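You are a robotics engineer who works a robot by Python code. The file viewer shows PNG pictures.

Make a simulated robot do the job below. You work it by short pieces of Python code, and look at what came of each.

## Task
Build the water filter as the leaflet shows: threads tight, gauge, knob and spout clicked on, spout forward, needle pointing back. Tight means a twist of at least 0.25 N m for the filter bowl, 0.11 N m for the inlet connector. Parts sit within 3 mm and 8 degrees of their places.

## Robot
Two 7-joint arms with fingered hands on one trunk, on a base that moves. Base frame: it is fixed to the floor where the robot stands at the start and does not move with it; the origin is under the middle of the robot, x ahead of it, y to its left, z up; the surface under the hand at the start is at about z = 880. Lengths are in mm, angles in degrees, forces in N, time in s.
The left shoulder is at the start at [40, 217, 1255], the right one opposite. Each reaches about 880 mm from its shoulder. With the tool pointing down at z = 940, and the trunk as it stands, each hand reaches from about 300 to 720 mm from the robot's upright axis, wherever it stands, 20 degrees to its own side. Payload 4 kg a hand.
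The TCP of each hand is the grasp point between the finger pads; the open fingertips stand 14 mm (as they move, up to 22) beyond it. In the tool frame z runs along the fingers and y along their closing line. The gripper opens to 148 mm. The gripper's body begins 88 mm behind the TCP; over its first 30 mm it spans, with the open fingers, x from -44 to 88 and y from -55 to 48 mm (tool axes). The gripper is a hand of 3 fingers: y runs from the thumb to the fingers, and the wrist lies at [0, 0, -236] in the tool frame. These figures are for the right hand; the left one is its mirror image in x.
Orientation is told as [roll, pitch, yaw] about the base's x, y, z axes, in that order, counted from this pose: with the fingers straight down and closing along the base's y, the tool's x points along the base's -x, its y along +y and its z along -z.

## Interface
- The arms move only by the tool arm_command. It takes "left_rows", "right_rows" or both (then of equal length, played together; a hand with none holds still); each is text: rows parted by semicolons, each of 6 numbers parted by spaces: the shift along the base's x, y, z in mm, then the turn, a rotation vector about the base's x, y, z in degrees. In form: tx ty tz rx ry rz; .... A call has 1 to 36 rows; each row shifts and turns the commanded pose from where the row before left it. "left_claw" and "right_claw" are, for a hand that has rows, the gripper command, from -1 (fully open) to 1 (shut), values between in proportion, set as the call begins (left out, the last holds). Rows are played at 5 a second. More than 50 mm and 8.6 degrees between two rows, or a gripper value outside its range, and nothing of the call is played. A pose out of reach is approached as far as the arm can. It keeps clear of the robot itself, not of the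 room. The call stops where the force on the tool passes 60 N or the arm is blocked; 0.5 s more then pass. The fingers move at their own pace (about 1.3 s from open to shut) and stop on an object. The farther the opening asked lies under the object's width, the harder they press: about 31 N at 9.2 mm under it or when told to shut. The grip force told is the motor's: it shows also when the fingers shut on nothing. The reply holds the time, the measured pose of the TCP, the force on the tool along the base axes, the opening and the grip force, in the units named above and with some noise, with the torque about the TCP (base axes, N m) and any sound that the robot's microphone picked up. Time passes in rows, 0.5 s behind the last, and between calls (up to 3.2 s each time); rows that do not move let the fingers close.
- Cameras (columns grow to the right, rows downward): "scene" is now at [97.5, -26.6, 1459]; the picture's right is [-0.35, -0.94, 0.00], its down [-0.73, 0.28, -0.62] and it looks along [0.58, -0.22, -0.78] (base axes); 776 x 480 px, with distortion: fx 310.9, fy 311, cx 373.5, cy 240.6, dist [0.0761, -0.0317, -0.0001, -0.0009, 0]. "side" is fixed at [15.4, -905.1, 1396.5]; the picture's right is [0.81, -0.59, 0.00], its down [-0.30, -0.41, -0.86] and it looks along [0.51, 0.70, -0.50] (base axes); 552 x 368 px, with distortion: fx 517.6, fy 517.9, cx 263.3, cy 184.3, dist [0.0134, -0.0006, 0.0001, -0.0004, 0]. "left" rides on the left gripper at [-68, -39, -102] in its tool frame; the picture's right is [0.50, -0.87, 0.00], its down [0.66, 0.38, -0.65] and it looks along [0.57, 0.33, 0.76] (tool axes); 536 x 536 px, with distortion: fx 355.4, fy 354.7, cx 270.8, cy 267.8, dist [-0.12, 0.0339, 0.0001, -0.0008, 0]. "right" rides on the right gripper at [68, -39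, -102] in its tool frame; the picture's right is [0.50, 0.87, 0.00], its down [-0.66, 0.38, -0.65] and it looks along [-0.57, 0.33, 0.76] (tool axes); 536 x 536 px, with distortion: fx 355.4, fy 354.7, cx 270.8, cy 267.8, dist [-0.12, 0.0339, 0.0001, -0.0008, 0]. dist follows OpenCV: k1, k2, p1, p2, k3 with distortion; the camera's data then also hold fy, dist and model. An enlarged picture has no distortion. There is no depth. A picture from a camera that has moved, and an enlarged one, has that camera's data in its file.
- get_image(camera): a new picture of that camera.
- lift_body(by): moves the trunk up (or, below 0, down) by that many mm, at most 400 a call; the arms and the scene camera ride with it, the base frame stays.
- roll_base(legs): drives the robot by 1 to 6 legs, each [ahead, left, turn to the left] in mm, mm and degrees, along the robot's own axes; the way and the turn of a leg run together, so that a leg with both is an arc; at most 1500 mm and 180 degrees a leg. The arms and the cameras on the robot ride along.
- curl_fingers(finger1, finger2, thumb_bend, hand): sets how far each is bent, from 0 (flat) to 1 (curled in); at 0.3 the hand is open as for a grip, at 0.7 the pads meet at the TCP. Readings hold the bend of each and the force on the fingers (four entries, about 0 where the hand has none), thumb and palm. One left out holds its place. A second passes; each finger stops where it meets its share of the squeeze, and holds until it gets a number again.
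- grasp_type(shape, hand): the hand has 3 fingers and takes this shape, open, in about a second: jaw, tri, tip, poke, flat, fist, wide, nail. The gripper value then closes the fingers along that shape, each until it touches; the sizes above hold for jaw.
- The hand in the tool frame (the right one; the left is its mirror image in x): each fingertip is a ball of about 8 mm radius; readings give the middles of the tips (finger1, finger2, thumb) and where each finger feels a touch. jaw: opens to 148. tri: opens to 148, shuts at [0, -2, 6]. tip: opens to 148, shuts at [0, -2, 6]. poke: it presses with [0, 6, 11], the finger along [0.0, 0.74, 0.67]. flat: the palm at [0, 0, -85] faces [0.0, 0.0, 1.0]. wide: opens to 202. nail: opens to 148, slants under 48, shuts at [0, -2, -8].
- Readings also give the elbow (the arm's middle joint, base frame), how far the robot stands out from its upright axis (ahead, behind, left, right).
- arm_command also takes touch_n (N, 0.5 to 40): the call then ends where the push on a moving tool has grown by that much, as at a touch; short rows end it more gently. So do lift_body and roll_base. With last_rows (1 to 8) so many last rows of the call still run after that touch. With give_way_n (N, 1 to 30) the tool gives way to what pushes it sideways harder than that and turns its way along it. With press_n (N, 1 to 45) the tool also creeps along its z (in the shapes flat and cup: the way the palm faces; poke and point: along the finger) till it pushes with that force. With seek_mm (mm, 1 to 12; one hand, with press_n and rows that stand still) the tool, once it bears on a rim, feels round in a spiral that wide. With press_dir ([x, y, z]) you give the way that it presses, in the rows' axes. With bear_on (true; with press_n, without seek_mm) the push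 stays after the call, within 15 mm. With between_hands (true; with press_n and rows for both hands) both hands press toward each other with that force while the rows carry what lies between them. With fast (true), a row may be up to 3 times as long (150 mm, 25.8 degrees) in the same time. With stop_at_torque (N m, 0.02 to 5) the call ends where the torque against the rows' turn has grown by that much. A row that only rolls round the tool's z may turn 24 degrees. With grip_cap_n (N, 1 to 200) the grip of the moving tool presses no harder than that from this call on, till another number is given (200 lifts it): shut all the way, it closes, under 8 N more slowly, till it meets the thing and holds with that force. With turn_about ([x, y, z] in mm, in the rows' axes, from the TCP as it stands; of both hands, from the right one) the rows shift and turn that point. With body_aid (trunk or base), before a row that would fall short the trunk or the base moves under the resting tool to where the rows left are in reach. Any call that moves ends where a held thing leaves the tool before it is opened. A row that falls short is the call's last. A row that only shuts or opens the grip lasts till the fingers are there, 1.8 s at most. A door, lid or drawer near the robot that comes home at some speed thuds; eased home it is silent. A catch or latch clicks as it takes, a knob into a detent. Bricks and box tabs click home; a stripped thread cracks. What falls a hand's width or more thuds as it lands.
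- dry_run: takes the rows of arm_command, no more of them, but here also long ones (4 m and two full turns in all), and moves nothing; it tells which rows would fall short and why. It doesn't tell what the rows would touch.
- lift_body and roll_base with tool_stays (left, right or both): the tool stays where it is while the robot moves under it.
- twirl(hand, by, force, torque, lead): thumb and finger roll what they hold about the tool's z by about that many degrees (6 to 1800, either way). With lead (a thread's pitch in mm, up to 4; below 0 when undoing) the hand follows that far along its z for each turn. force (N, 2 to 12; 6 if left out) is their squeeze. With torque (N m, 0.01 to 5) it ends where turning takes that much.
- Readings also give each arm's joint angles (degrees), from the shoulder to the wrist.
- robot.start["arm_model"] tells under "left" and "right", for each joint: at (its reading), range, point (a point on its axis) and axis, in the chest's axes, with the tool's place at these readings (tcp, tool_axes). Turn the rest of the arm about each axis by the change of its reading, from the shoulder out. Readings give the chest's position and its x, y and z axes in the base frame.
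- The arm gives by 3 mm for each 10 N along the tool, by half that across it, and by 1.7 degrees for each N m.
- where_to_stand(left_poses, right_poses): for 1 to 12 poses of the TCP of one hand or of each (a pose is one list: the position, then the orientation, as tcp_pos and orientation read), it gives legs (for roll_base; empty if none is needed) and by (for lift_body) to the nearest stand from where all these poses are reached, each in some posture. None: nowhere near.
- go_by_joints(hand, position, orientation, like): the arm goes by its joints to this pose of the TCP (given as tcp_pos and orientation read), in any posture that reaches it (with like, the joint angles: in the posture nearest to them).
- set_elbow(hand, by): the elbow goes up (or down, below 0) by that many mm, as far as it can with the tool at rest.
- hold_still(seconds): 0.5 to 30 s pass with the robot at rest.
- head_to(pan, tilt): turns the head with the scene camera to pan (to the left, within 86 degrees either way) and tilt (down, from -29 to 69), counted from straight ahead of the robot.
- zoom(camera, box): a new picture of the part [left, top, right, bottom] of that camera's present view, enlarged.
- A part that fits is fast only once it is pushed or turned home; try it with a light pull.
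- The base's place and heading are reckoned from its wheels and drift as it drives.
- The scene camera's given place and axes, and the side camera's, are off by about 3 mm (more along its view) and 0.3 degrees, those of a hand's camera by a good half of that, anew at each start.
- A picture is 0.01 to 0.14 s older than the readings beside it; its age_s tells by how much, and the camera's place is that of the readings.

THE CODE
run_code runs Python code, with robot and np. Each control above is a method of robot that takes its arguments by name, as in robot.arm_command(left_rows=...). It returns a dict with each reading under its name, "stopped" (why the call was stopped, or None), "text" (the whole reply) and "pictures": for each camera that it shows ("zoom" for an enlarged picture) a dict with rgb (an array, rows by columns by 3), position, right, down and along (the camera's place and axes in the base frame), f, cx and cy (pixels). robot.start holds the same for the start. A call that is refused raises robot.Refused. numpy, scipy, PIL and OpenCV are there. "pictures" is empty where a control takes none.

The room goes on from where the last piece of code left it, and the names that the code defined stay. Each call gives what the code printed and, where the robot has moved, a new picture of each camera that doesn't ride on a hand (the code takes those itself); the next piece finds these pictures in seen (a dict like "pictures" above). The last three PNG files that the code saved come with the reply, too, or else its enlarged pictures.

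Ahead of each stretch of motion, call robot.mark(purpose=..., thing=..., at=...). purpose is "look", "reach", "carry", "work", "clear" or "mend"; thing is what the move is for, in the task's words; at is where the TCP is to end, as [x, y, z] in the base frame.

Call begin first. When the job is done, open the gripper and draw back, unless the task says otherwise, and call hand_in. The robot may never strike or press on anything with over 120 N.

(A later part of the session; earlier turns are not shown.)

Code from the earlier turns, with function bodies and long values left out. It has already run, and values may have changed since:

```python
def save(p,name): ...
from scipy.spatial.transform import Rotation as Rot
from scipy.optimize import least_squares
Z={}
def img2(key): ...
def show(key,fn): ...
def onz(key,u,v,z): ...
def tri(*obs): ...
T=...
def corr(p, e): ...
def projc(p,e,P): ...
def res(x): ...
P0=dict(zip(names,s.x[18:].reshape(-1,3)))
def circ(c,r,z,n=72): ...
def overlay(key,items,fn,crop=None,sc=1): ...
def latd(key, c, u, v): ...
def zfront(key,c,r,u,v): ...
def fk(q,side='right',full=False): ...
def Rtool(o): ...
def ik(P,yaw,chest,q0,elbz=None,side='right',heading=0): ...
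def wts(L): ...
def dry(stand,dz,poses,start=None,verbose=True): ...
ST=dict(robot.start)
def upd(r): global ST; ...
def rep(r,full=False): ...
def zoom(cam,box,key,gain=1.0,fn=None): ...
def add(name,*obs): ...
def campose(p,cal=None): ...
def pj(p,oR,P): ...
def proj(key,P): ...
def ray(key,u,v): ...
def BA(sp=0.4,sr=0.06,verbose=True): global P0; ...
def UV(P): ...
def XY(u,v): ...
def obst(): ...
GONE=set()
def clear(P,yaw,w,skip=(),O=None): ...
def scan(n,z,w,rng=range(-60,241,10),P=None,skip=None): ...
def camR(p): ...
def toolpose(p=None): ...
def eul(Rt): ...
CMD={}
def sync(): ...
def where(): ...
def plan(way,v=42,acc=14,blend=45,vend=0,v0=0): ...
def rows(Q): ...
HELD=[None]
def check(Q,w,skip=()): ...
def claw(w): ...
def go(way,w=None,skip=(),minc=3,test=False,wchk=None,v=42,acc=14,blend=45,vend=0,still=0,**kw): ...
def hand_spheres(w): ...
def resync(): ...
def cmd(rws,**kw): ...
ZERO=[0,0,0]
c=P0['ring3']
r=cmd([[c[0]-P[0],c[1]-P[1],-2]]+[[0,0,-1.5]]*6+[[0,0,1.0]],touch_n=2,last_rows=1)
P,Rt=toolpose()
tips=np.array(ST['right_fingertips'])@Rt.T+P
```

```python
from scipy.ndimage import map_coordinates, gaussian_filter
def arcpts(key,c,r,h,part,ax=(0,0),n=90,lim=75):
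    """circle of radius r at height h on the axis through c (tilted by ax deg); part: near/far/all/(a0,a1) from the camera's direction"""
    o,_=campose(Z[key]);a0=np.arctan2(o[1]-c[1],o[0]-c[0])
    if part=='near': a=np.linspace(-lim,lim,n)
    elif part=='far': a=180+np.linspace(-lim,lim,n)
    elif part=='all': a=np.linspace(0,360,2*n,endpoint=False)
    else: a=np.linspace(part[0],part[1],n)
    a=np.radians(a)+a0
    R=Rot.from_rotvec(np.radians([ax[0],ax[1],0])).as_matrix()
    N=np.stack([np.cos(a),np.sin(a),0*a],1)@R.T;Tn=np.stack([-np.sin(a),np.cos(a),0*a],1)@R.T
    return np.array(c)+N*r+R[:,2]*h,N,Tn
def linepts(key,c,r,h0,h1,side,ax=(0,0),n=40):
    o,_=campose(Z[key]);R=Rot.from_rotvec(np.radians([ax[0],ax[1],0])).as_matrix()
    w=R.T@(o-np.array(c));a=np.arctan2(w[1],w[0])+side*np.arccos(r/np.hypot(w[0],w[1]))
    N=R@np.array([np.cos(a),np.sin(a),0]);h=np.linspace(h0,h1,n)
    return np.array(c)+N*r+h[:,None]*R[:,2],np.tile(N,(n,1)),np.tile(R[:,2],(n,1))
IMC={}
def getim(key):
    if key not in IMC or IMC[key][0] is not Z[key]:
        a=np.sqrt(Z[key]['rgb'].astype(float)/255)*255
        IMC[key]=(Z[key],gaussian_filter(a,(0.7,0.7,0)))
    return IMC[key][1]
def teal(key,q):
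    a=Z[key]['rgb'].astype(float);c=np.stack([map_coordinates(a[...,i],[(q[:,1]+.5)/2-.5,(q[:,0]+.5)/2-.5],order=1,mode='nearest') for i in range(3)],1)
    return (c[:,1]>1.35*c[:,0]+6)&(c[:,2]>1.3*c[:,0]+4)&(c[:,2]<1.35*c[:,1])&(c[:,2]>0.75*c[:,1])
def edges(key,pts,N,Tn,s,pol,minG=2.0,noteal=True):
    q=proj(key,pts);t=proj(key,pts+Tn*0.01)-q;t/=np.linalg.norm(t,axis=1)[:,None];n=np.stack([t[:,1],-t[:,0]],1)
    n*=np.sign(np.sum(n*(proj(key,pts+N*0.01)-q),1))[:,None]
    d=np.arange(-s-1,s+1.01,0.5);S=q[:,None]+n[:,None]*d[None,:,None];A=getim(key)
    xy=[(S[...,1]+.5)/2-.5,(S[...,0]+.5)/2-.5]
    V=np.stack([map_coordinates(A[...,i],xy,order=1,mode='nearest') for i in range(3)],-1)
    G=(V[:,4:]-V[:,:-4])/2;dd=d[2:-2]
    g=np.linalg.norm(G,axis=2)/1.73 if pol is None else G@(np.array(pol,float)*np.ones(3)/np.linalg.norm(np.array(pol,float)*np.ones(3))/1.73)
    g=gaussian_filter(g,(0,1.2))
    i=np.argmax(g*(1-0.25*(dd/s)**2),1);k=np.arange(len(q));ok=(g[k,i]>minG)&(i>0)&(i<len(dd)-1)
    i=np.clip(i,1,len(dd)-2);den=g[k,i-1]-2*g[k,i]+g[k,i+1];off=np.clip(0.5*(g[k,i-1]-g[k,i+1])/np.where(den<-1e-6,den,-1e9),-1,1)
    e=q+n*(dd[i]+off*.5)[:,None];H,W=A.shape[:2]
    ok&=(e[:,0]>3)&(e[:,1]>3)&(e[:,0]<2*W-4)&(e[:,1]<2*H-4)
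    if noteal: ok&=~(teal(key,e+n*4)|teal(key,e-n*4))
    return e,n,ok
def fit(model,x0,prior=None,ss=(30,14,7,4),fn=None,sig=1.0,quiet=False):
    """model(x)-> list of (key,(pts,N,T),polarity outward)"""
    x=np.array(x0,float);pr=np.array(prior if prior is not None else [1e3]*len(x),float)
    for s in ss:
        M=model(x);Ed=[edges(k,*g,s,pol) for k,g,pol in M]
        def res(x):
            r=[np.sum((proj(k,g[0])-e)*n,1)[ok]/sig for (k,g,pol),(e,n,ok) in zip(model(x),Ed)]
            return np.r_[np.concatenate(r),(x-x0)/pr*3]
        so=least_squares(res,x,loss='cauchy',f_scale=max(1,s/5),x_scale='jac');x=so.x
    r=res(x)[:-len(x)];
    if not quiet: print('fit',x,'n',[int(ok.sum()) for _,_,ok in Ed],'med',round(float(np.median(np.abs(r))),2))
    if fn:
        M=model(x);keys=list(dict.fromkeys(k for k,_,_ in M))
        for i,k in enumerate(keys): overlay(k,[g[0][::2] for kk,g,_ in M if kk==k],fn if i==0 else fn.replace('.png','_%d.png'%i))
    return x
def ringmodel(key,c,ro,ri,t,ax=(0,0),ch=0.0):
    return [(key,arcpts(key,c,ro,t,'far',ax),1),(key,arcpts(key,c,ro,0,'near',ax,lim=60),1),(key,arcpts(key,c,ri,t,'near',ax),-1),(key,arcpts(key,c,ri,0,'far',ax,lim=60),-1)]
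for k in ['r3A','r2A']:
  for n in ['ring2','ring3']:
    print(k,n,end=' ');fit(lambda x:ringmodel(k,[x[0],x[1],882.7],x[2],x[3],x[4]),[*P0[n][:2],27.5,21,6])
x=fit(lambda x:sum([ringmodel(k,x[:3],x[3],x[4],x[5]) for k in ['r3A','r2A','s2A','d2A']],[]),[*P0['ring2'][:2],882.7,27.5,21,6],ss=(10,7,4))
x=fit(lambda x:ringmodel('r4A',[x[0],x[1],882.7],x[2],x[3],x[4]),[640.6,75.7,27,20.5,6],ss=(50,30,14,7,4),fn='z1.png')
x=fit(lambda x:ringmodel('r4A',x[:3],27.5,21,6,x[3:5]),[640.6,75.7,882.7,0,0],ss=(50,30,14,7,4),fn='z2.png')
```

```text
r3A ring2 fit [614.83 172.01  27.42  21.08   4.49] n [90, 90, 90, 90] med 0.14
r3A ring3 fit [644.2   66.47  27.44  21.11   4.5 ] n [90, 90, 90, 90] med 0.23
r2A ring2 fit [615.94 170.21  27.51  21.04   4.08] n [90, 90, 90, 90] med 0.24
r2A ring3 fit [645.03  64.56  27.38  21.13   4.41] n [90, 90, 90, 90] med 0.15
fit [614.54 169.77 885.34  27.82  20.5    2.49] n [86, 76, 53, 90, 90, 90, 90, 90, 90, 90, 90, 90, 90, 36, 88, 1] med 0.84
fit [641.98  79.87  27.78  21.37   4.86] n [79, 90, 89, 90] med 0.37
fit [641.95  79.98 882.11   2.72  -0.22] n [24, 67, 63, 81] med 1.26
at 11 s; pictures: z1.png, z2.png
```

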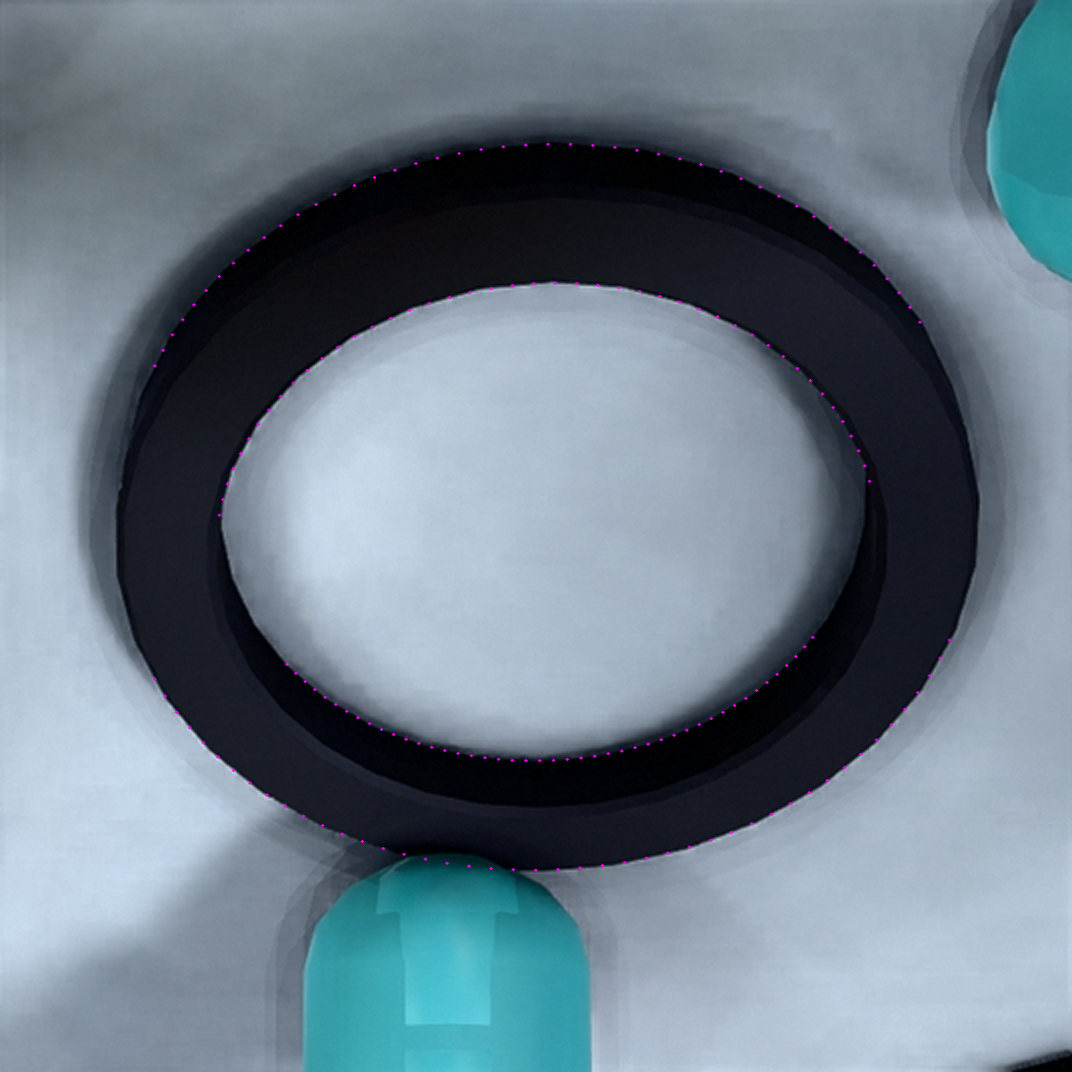

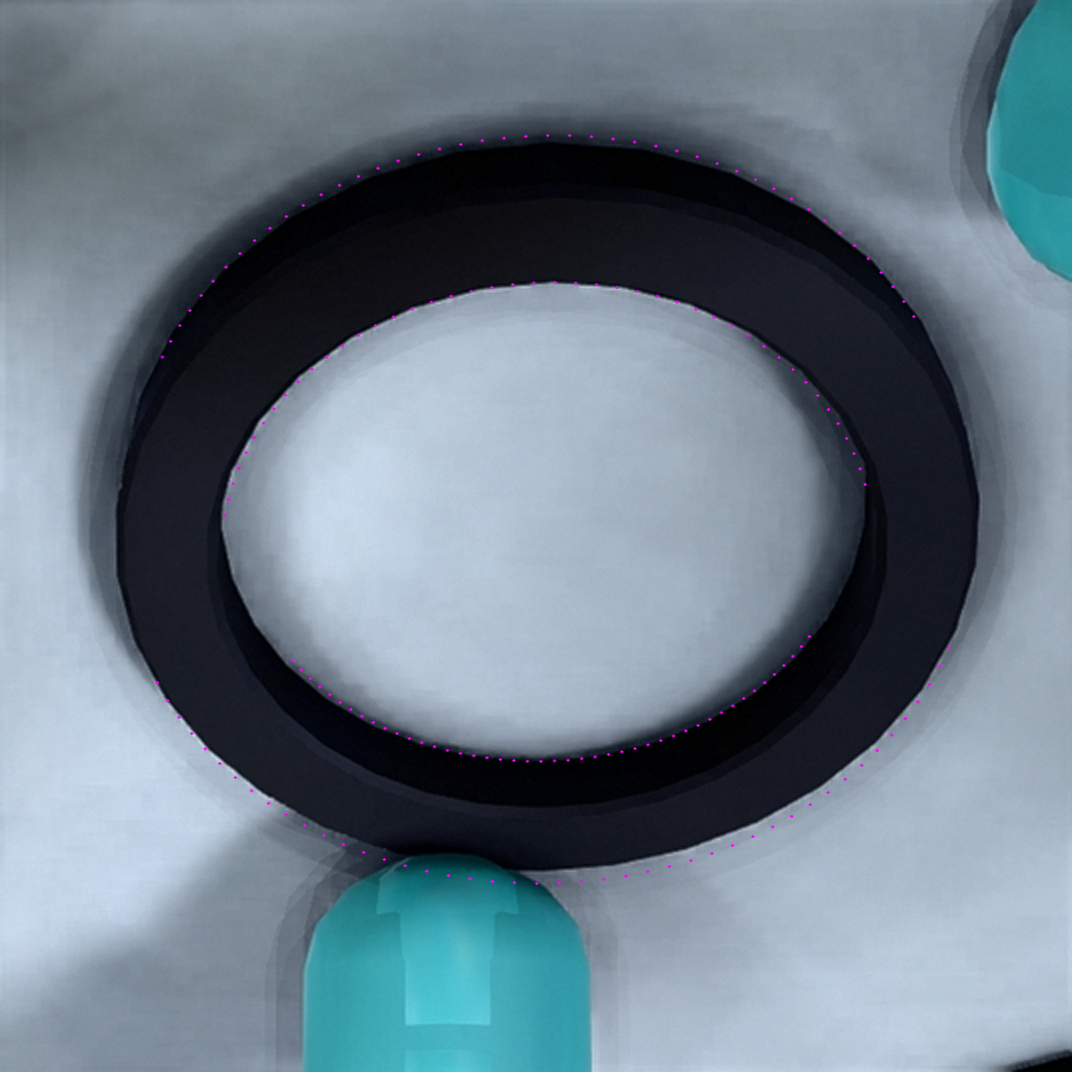

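```python
T['ring3']=[o for o in T['ring3'] if o[0]!='r3'];T['ring2']=[o for o in T['ring2'] if o[0]!='r3']
c=np.array([641.7,78.9,885.7]);P0['ring3']=c;P=resync();d=c-P
robot.mark(purpose="mend",thing="sealing ring",at=[c[0],c[1],897])
r=cmd([[d[0]*.25,d[1]*.25,1],[d[0]*.3,d[1]*.3,0],[d[0]*.3,d[1]*.3,0],[d[0]*.15,d[1]*.15,-1]]+[[0,0,-1.5]]*6+[[0,0,0.7]],touch_n=2,last_rows=1)
print(r['right_finger forces'],r['right_fingertips'])
zoom("right",[140,130,400,330],'r5',1.2)
x=fit(lambda x:ringmodel('r5',x[:3],27.45,21.1,4.5),[*c[:2],883.5],ss=(50,30,14,7,4),fn='z1.png')
```

```text
stop: None | clock=12.8 tcp_pos=[642.0, 79.4, 899.3] orientation=[0.1, 0.1, 41.9] force=[0.1, -0.3, 0.0] torque=[-0.02, -0.01, -0.03] gripper_width=68.0 grip_force=0.0 joint angles=[77.5, 31.1, -92.1, 91.3, -131.1, 98.2, 79.6]
   extra: {"right joints allow a turn about the tool's z of": [110.0, -260.0], 'a touch in row 8; it went on from row 11': ''}
   at [640.76  79.66 899.42] [ 0.04  0.09 42.01]
[0.0, 0.1, 0.0, 0.0, 0.1, 0.1] [[36.3, 21.2, 5.7], [-36.8, 21.3, 5.8], [0.1, -42.1, 6.4]]
fit [639.73  79.42 882.97] n [90, 85, 90, 90] med 0.5
at 13 s; pictures: scene, side, z1.png
```

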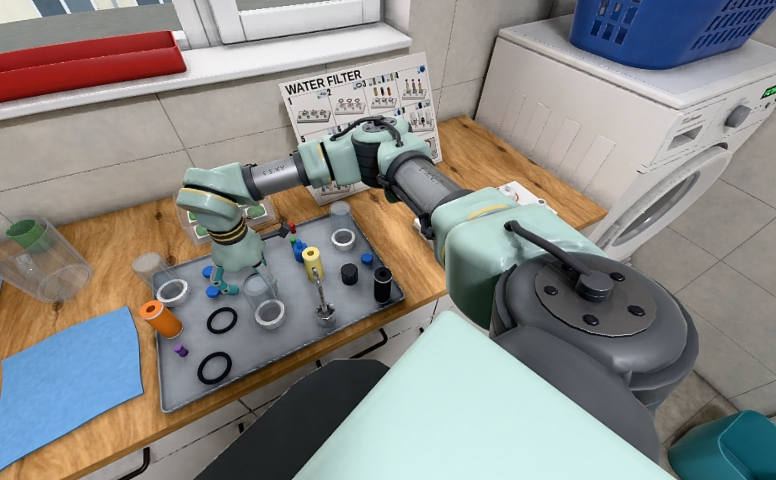

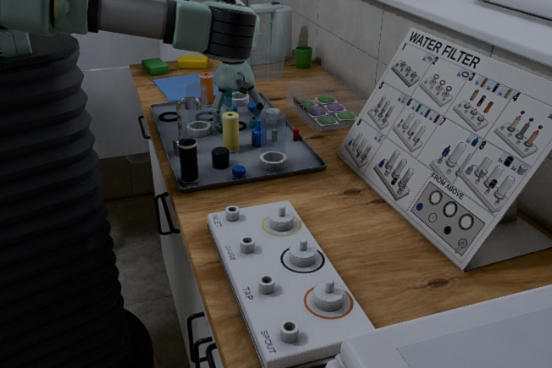

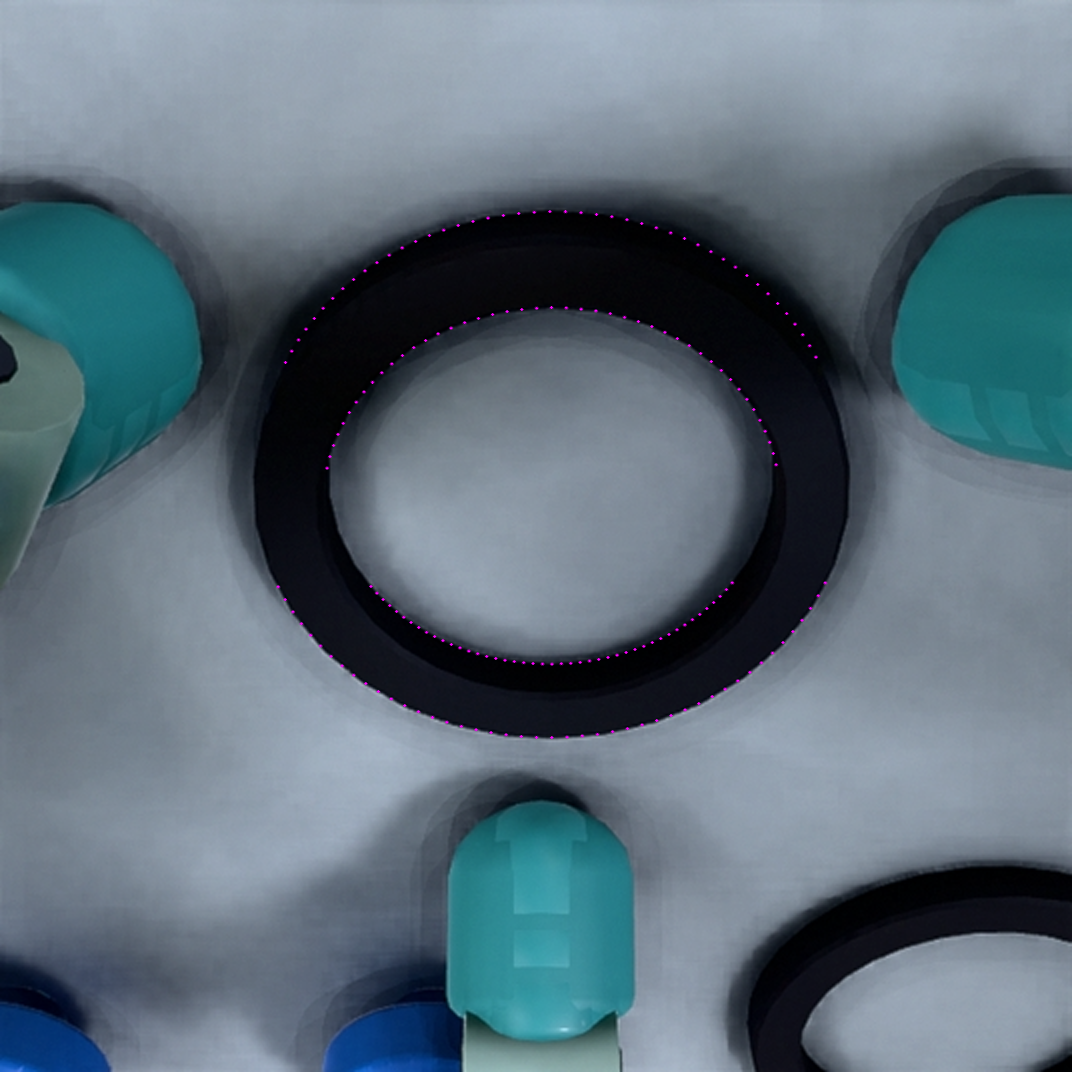

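```python
robot.mark(purpose="reach",thing="sealing ring",at=list(CMD['p']))
r=cmd([ZERO],right_claw=1,grip_cap_n=8)
print(r['right_finger forces'],r['right_fingertips'],r['right_bend'])
zoom("right",[140,130,400,330],'r6',1.2)
x=fit(lambda x:ringmodel('r6',x[:3],27.45,21.1,4.5,x[3:5]),[*CMD['p'][:2],883.5,0,0],ss=(50,30,14,7,4),fn='z1.png')
P,Rt=toolpose();print(Rt.T@(x[:3]-P))
```

```text
stop: None | clock=14.2 tcp_pos=[642.1, 79.8, 900.9] orientation=[0.0, -0.1, 41.8] force=[-0.2, -0.6, 1.6] torque=[-0.02, 0.01, -0.01] gripper_width=47.6 grip_force=4.8 joint angles=[77.6, 31.2, -92.0, 91.4, -131.0, 98.3, 79.6]
   extra: {'left_mean force': [0.02, 0.08, -0.16], 'right_mean force': [-0.13, -0.06, 0.49], 'right_touch': [[26.2, 13.1, 11.1], [-21.3, 14.2, 10.6], [-0.9, -26.8, 10.3]], "right joints allow a turn about the tool's z of": [110.0, -260.0]}
   at [642.59  79.09 902.46] [ 0.   -0.05 42.01]
[2.3, 1.3, 0.1, 0.0, 2.2, 0.1] [[28.7, 15.9, 5.7], [-26.5, 16.0, 5.2], [0.5, -31.7, 5.9]] [0.57, 0.58, 0.57]
fit [641.87  79.14 885.22  -0.3    0.03] n [78, 64, 90, 90] med 0.42
[ 0.51  0.51 17.25]
at 14 s; pictures: scene, side, z1.png
```

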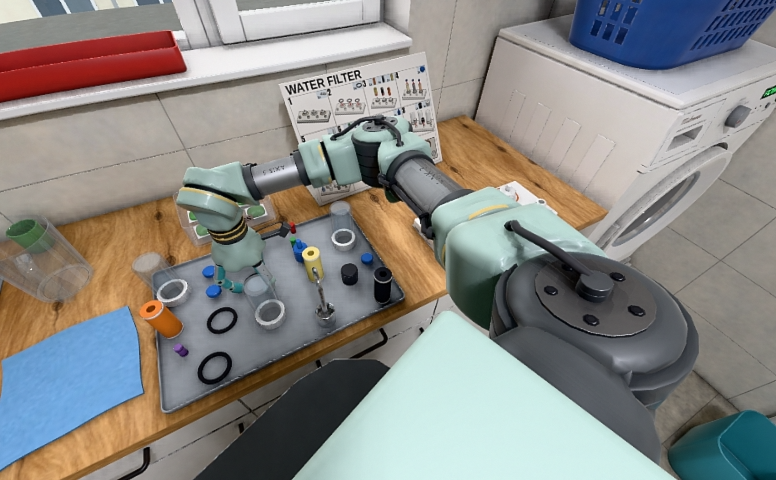

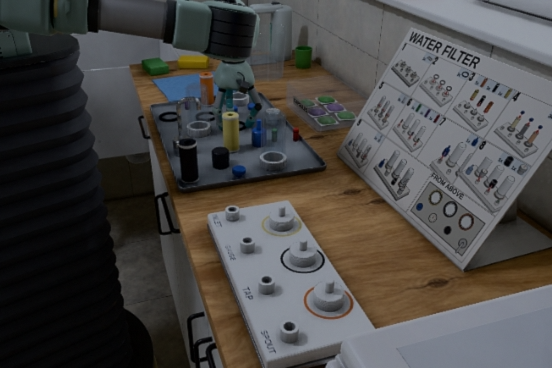

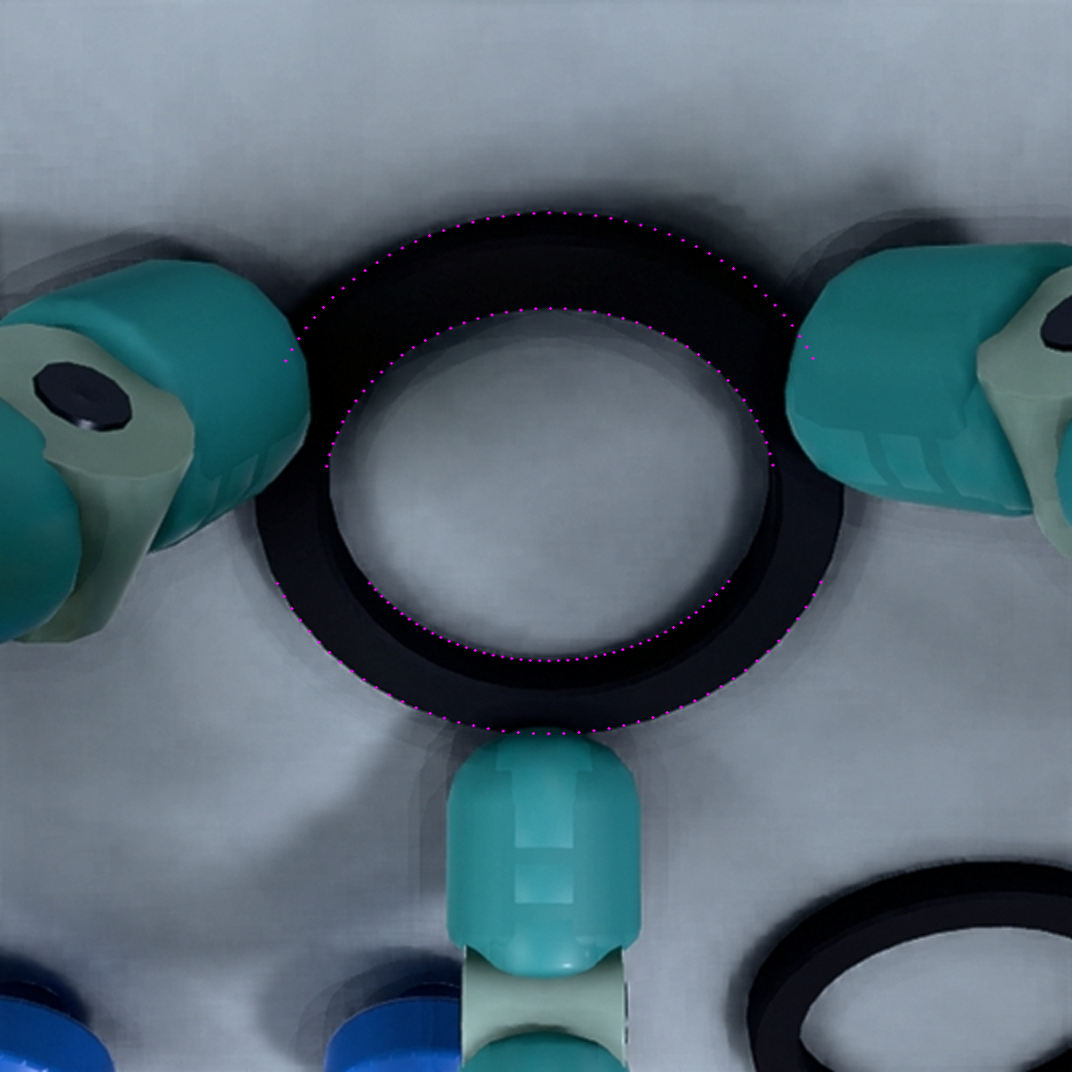

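```python
robot.mark(purpose="mend",thing="sealing ring",at=[641.5,79.3,897])
r=cmd([ZERO],right_claw=claw(62))
r=cmd([ZERO]*4,press_n=4)
print(r['right_finger forces'],r['right_fingertips'],r['right_bend'])
r=cmd([ZERO]*3,press_n=4,right_claw=1,grip_cap_n=8)
print(r['right_finger forces'],r['right_fingertips'],r['right_bend'])
zoom("right",[140,130,400,330],'r6',1.2)
x=fit(lambda x:ringmodel('r6',x[:3],27.45,21.1,4.5,x[3:5]),[*CMD['p'][:2],CMD['p'][2]-16,0,0],ss=(50,30,14,7,4),fn='z1.png')
P,Rt=toolpose();print(Rt.T@(x[:3]-P))
```

```text
stop: None | clock=15.4 tcp_pos=[642.0, 79.6, 900.4] orientation=[0.1, -0.1, 41.8] force=[-0.6, 0.4, 0.3] torque=[-0.01, -0.01, -0.01] gripper_width=63.2 grip_force=0.0 joint angles=[77.6, 31.2, -92.0, 91.4, -131.0, 98.3, 79.6]
   extra: {'left_mean force': [-0.03, 0.0, 0.09], 'right_mean force': [-0.22, 0.05, 2.39], "right joints allow a turn about the tool's z of": [110.0, -260.0]}
   at [642.45  78.9  901.96] [ 0.01 -0.05 42.04]
stop: None | clock=16.7 tcp_pos=[641.9, 78.7, 899.0] orientation=[0.1, 0.2, 41.8] force=[-0.1, -1.1, 6.5] torque=[0.01, 0.16, 0.02] gripper_width=62.1 grip_force=0.0 joint angles=[77.4, 31.2, -92.0, 91.0, -130.8, 98.2, 79.3]
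   extra: {'left_mean force': [-0.12, 0.26, 0.21], 'right_mean force': [-0.41, 0.01, 3.61], 'right_touch': [[34.6, 19.3, 14.7], [-33.8, 16.7, 14.6], None], "right joints allow a turn about the tool's z of": [110.0, -260.0]}
   at [642.71  78.41 899.69] [ 0.14  0.09 42.04]
[4.3, 1.9, 0.0, 0.0, 0.0, 0.0] [[33.7, 18.1, 6.6], [-33.6, 18.5, 5.9], [-0.1, -39.6, 6.2]] [0.53, 0.54, 0.53]
stop: None | clock=18.2 tcp_pos=[642.3, 78.9, 898.9] orientation=[0.0, 0.0, 41.8] force=[0.8, 0.2, 4.1] torque=[-0.01, -0.02, -0.01] gripper_width=49.1 grip_force=4.8 joint angles=[77.4, 31.2, -92.0, 91.3, -131.1, 98.1, 79.6]
   extra: {'left_mean force': [-0.21, -0.01, -0.13], 'right_mean force': [-0.02, 0.07, 3.58], 'right_touch': [[24.9, 12.7, 9.4], [-22.8, 13.6, 8.1], [-0.9, -26.1, 8.6]], "right joints allow a turn about the tool's z of": [110.0, -260.0]}
   at [642.    79.53 900.6 ] [-0.01 -0.17 42.06]
[3.6, 4.6, 0.0, 0.0, 4.9, 0.1] [[28.2, 16.1, 5.2], [-27.5, 16.0, 6.0], [0.3, -31.0, 6.0]] [0.57, 0.57, 0.57]
fit [641.    80.83 884.92  -0.32   0.04] n [74, 66, 90, 90] med 0.4
[-0.07  1.63 15.68]
at 18 s; pictures: scene, side, z1.png
```

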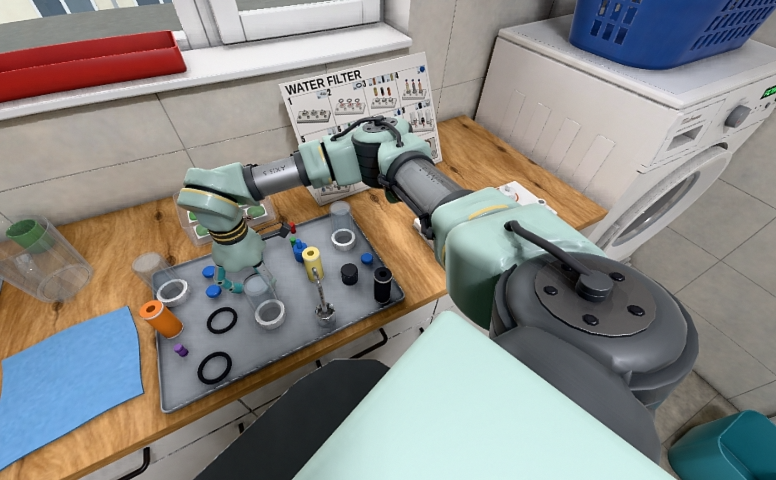

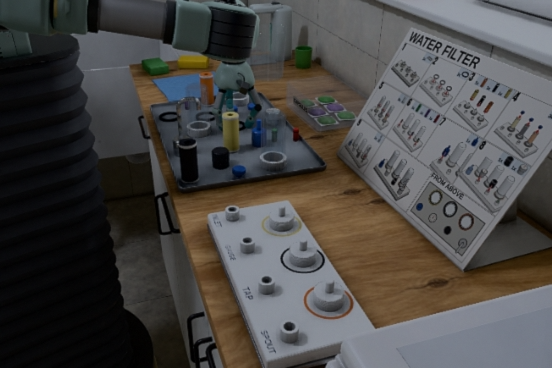

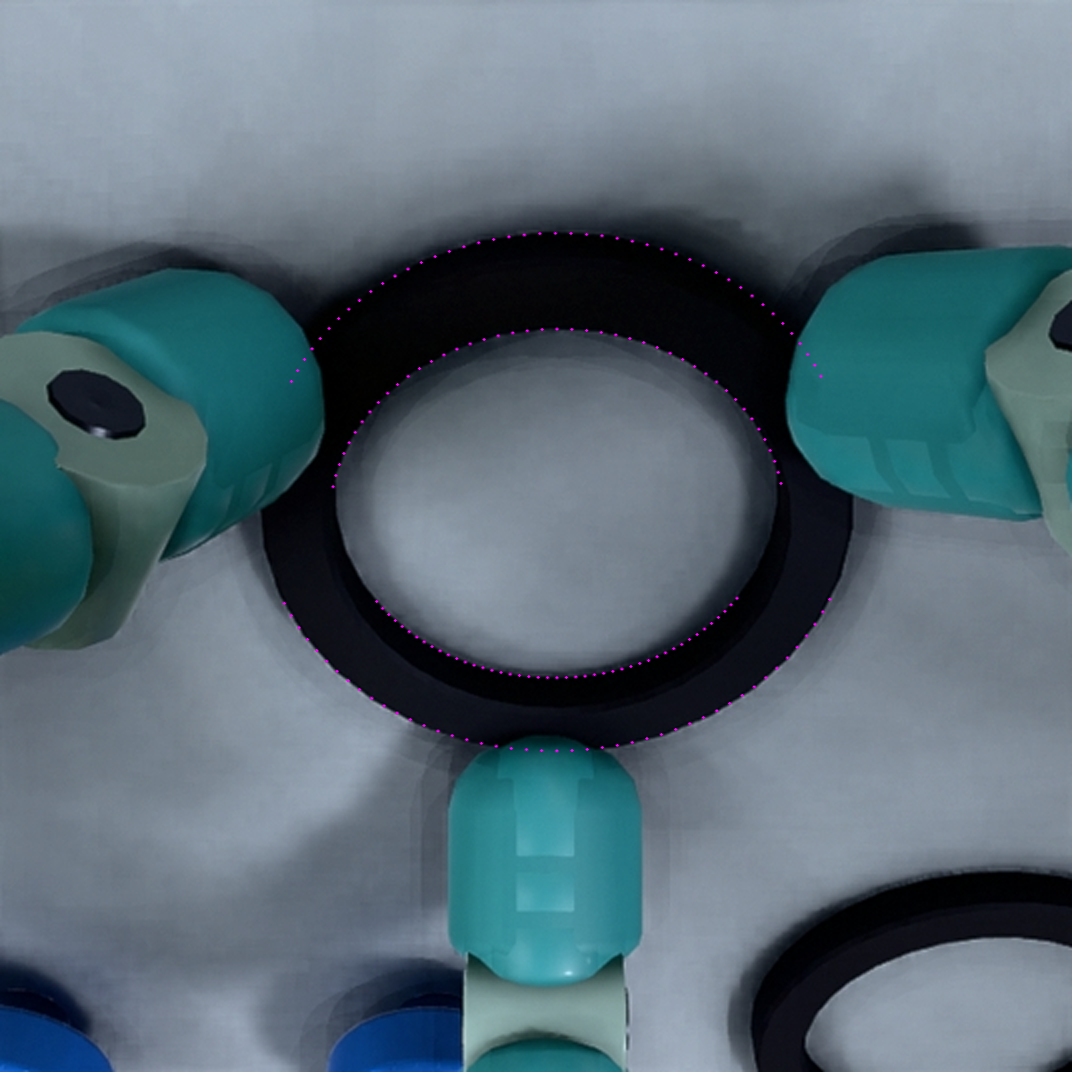

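```python
def plan(way,v=42,acc=14,blend=45,vend=0,v0=0,slow=0,slowv=8):
    K=5.8 # mm per degree
    W=[np.r_[CMD['p'],CMD['yaw']]]
    for w in way:
        w=list(w);W.append(np.array(w[:3]+[w[3] if len(w)>3 else np.nan],float))
    W=np.array(W)
    if np.isnan(W[-1,3]): W[-1,3]=[y for y in W[:,3] if not np.isnan(y)][-1]
    L=np.r_[0,np.cumsum(np.linalg.norm(np.diff(W[:,:3],axis=0),axis=1)+1e-6)];ok=~np.isnan(W[:,3]);W[:,3]=np.interp(L,L[ok],W[ok,3])
    D=[W[0]]
    for i in range(1,len(W)-1):
        a,b,c=W[i-1:i+2];la=np.linalg.norm((b-a)[:3])+1e-6;lc=np.linalg.norm((c-b)[:3])+1e-6
        bl=blend[i-1] if hasattr(blend,'__len__') else blend
        b0,b1=bl if hasattr(bl,'__len__') else (bl,bl)
        A=b+(a-b)*min(b0/la,.5 if i>1 else .95);C=b+(c-b)*min(b1/lc,.5 if i<len(W)-2 else .95)
        D+=[(1-t)**2*A+2*t*(1-t)*b+t*t*C for t in np.linspace(0,1,12)]
    D.append(W[-1]);D=np.array(D);dd=np.diff(D,axis=0)
    s=np.r_[0,np.cumsum(np.maximum(np.linalg.norm(dd[:,:3],axis=1),K*np.abs(dd[:,3]))+1e-9)]
    n=1
    while True:
        i=np.arange(n);up=np.where(i<slow,np.minimum(slowv,4+4*i),(slowv if slow else v0)+acc*(i-slow+.7))
        st=np.minimum(np.minimum(up,vend+acc*0.7*(i[::-1]+.5)),v)
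        if st.sum()>=s[-1]: break
        n+=1
    ss=np.r_[0,np.cumsum(st*s[-1]/st.sum())]
    return np.stack([np.interp(ss,s,D[:,j]) for j in range(4)],1)
def est():
    # mean of the two independent readings of the TCP
    P,Rt=toolpose();return (P+np.array(ST['right_tcp_pos']))/2
def go(way,w=None,skip=(),minc=3,test=False,wchk=None,v=45,acc=14,blend=45,vend=0,still=0,slow=0,slowv=8,**kw):
    Q=plan(way,v,acc,blend,vend,0,slow,slowv)
    if still: Q=np.vstack([Q]+[Q[-1:]]*still)
    wc=wchk if wchk is not None else (w if w is not None else ST['right_gripper_width'])
    c=check(Q,wc,skip);dr=robot.dry_run(right_rows=rows(Q))['text'].split('\n')[0] if len(Q)<=37 else 'too long'
    print('rows',len(Q)-1,'clear',c,dr)
    if test: return Q
    assert c[0]>=minc and 'every row is in reach' in dr
    if w is not None: kw['right_claw']=claw(w)
    r=robot.arm_command(right_rows=rows(Q),**kw);rep(r)
    if r['stopped'] or 'press_n' in kw or 'touch_n' in kw: sync();CMD['p']=est()
    else: CMD.update(p=(Q[-1,:3]+2*est())/3,yaw=Q[-1,3])
    print('   est',CMD['p'],'aim',Q[-1],eul(toolpose()[1]));return r
def cmd(rws,**kw):
    if not isinstance(rws,str): rws=';'.join(' '.join('%.2f'%v for v in (list(r)+[0]*6)[:6]) for r in rws)
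    r=robot.arm_command(right_rows=rws,**kw);rep(r);P,e=sync();CMD['p']=est();print('   at',CMD['p'],e);return r
def rep(r,full=False):
    upd(r)
    if full: print(r['text']);return
    keys=['clock','right_tcp_pos','right_force','right_torque','right_gripper_width','right_grip_force','right_joint angles','right_finger forces']
    print('stop:',r['stopped'],'|',' '.join('%s=%s'%(k.replace('right_',''),r.get(k)) for k in keys))
    known=set(robot.start.keys())
    ex={k:v for k,v in r.items() if k not in known and not k.startswith('left') and 'joints allow' not in k}
    if ex: print('   extra:',ex)
GONE.add('ring3');HELD[0]=(27.5,15);CMD['p']=est();P=CMD['p'];t=P0['pinY']
robot.mark(purpose="carry",thing="sealing ring",at=[t[0],t[1],972])
r=go([[P[0],P[1],1040,42],[t[0]+35,t[1]+80,1040],[t[0],t[1],1010,42],[t[0],t[1],972,42]],slow=3,blend=[(45,70),60,25],skip=('rim',))
zoom("right",[140,90,400,330],'r7',1.0,'z1.png')
zoom("side",[230,150,340,250],'d7',1.8,'z2.png')
```

```text
rows 20 clear (7.5, 'bowl2', array([642.,  79., 901.,  42.])) every row is in reach
stop: None | clock=23.4 tcp_pos=[454.5, -350.5, 970.7] force=[-0.3, -0.3, -0.7] torque=[-0.02, 0.0, -0.01] gripper_width=43.6 grip_force=7.9 joint angles=[89.5, 92.7, -98.2, 99.1, -121.1, 97.7, 25.3] finger forces=[4.6, 4.2, 0.0, 0.0, 4.4, 0.0]
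   extra: {'right_touch': [[26.0, 9.4, 14.4], [-19.2, 16.0, 14.2], [-4.2, -27.6, 14.2]]}
   est [ 453.79 -350.84  971.37] aim [ 453.35 -351.04  972.     42.  ] [ 0.02 -0.08 41.99]
at 23 s; pictures: scene, side, z1.png, z2.png
```

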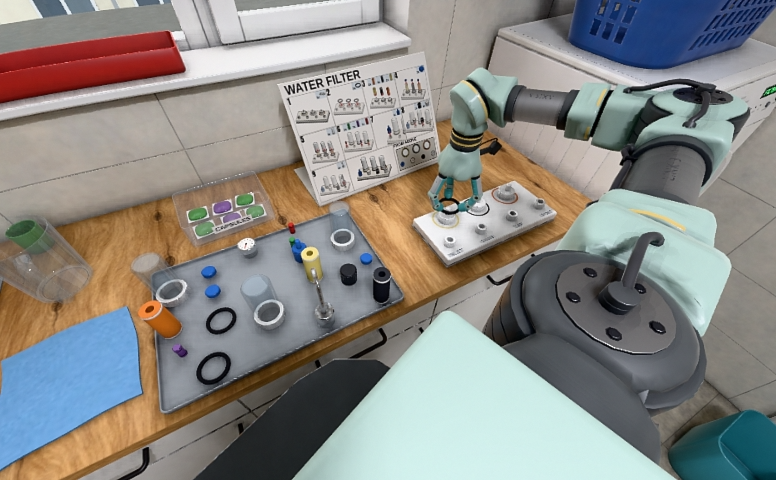

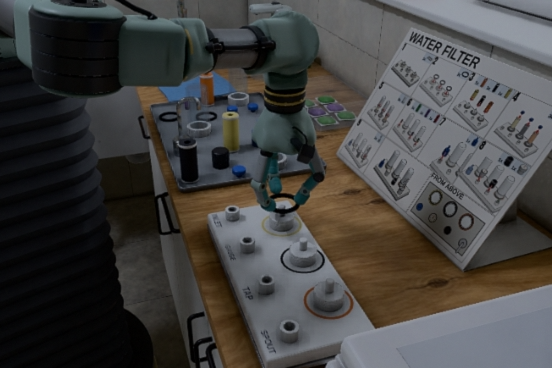

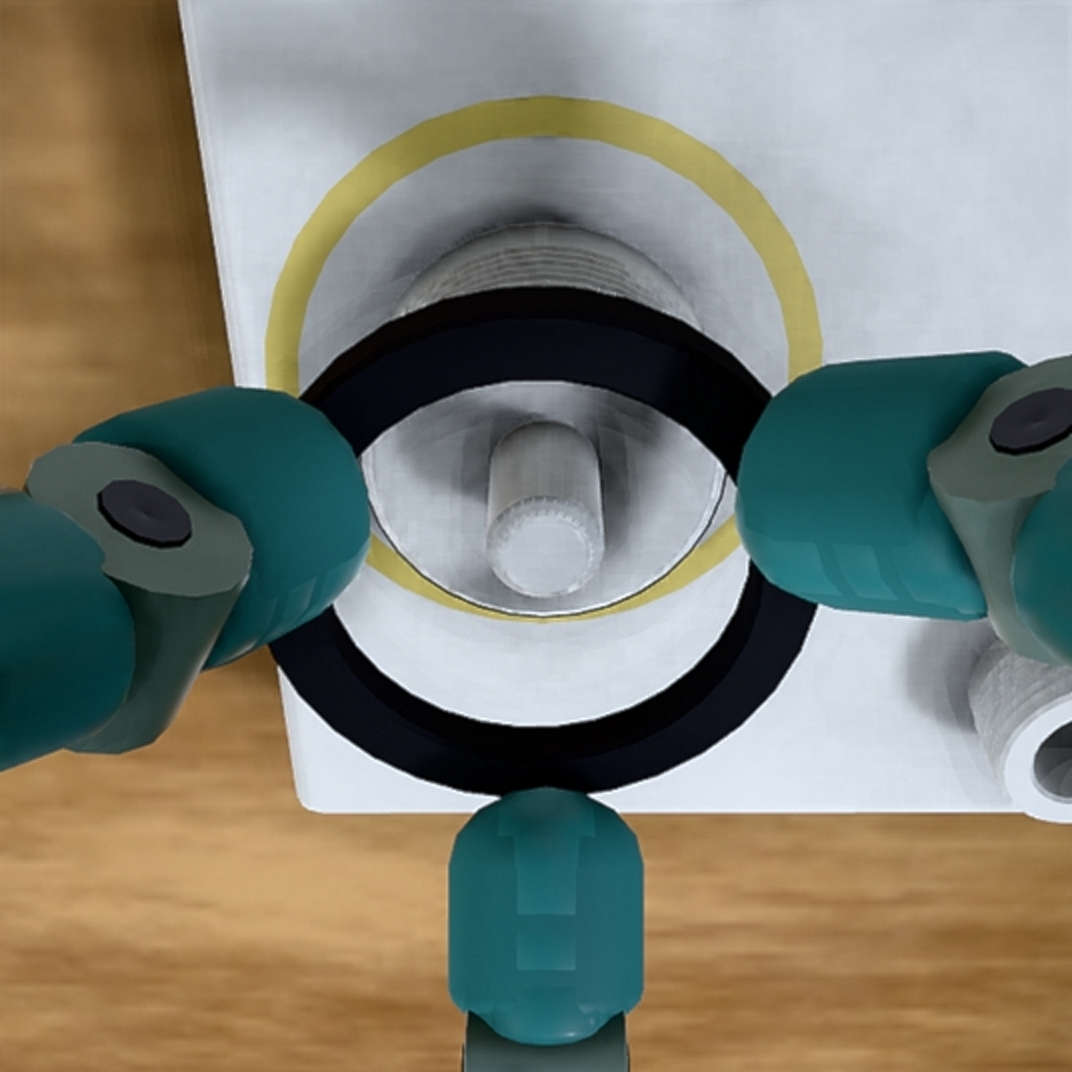

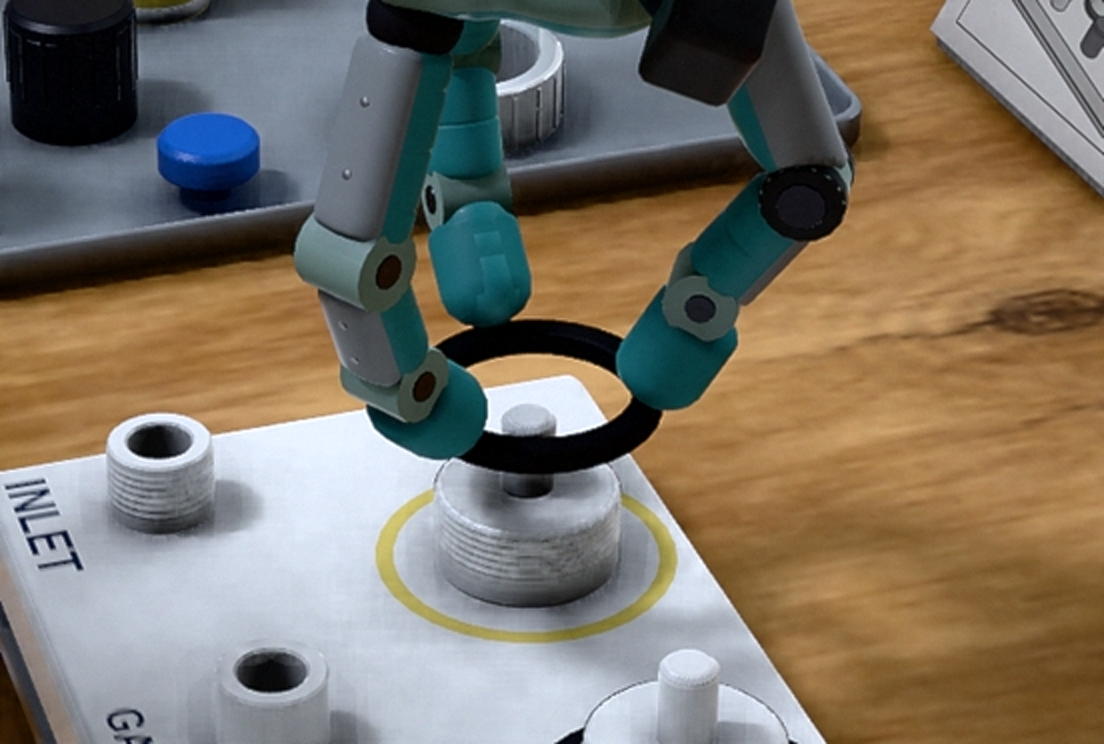

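```python
zoom("scene",[390,165,510,245],'s7',1.0,'z3.png')
zoom("side",[245,165,330,245],'d7',1.8)
COL={'pinY':(-0.1,0.1,1),'pinK':1,'pinO':(0,0.5,1)}
def markmodel(key,c,n,ro=32.8,ri=28.9,part='near',lim=95):
    pol=np.array(COL[n])*np.ones(3)
    return [(key,arcpts(key,c,ro,0,part,lim=lim),pol),(key,arcpts(key,c,ri,0,part,lim=lim),-pol)]
for n in ['pinY','pinK','pinO']:
    c=P0['ring'+n[-1]]
    x=fit(lambda x:sum([markmodel(k,x[:3],n,x[3],x[4],lim=110) for k in ['sM','dM']],[]),[*c,32.8,28.9],ss=(8,5,3))
x=fit(lambda x:markmodel('r7',x[:3],'pinY',32.8,x[3]),[*P0['ringY'],28.9],ss=(20,10,5,3),fn='z1.png')
x=fit(lambda x:sum([ringmodel(k,x[:3],x[5],x[6],4.5,x[3:5]) for k in ['r7']],[]),[454,-351,951,0,0,27.45,21.1],prior=[1e3]*5+[.01,.01],ss=(30,14,7,4))
x=fit(lambda x:sum([ringmodel(k,x[:3],x[5],x[6],4.5,x[3:5]) for k in ['d7','s7']],[]),list(x),ss=(20,14,7,4),fn='z2.png')
```

```text
fit [ 453.24 -350.92  910.94   33.2    29.39] n [90, 90, 90, 90] med 0.18
fit [ 423.6  -440.92  910.79   33.05   29.57] n [90, 90, 90, 90] med 0.36
fit [ 393.99 -530.89  910.65   33.13   29.51] n [90, 90, 90, 90] med 0.27
fit [ 453.1  -351.14  914.07   28.95] n [81, 83] med 0.36
fit [ 453.92 -351.54  951.35   -0.64   -0.37   27.45   21.16] n [78, 76, 63, 90] med 0.31
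fit [ 453.47 -351.97  950.37   -0.44   -0.23   27.37   21.04] n [50, 70, 61, 76, 62, 70, 63, 90] med 0.49
at 23 s; pictures: z1.png, z2.png, z2_1.png
```

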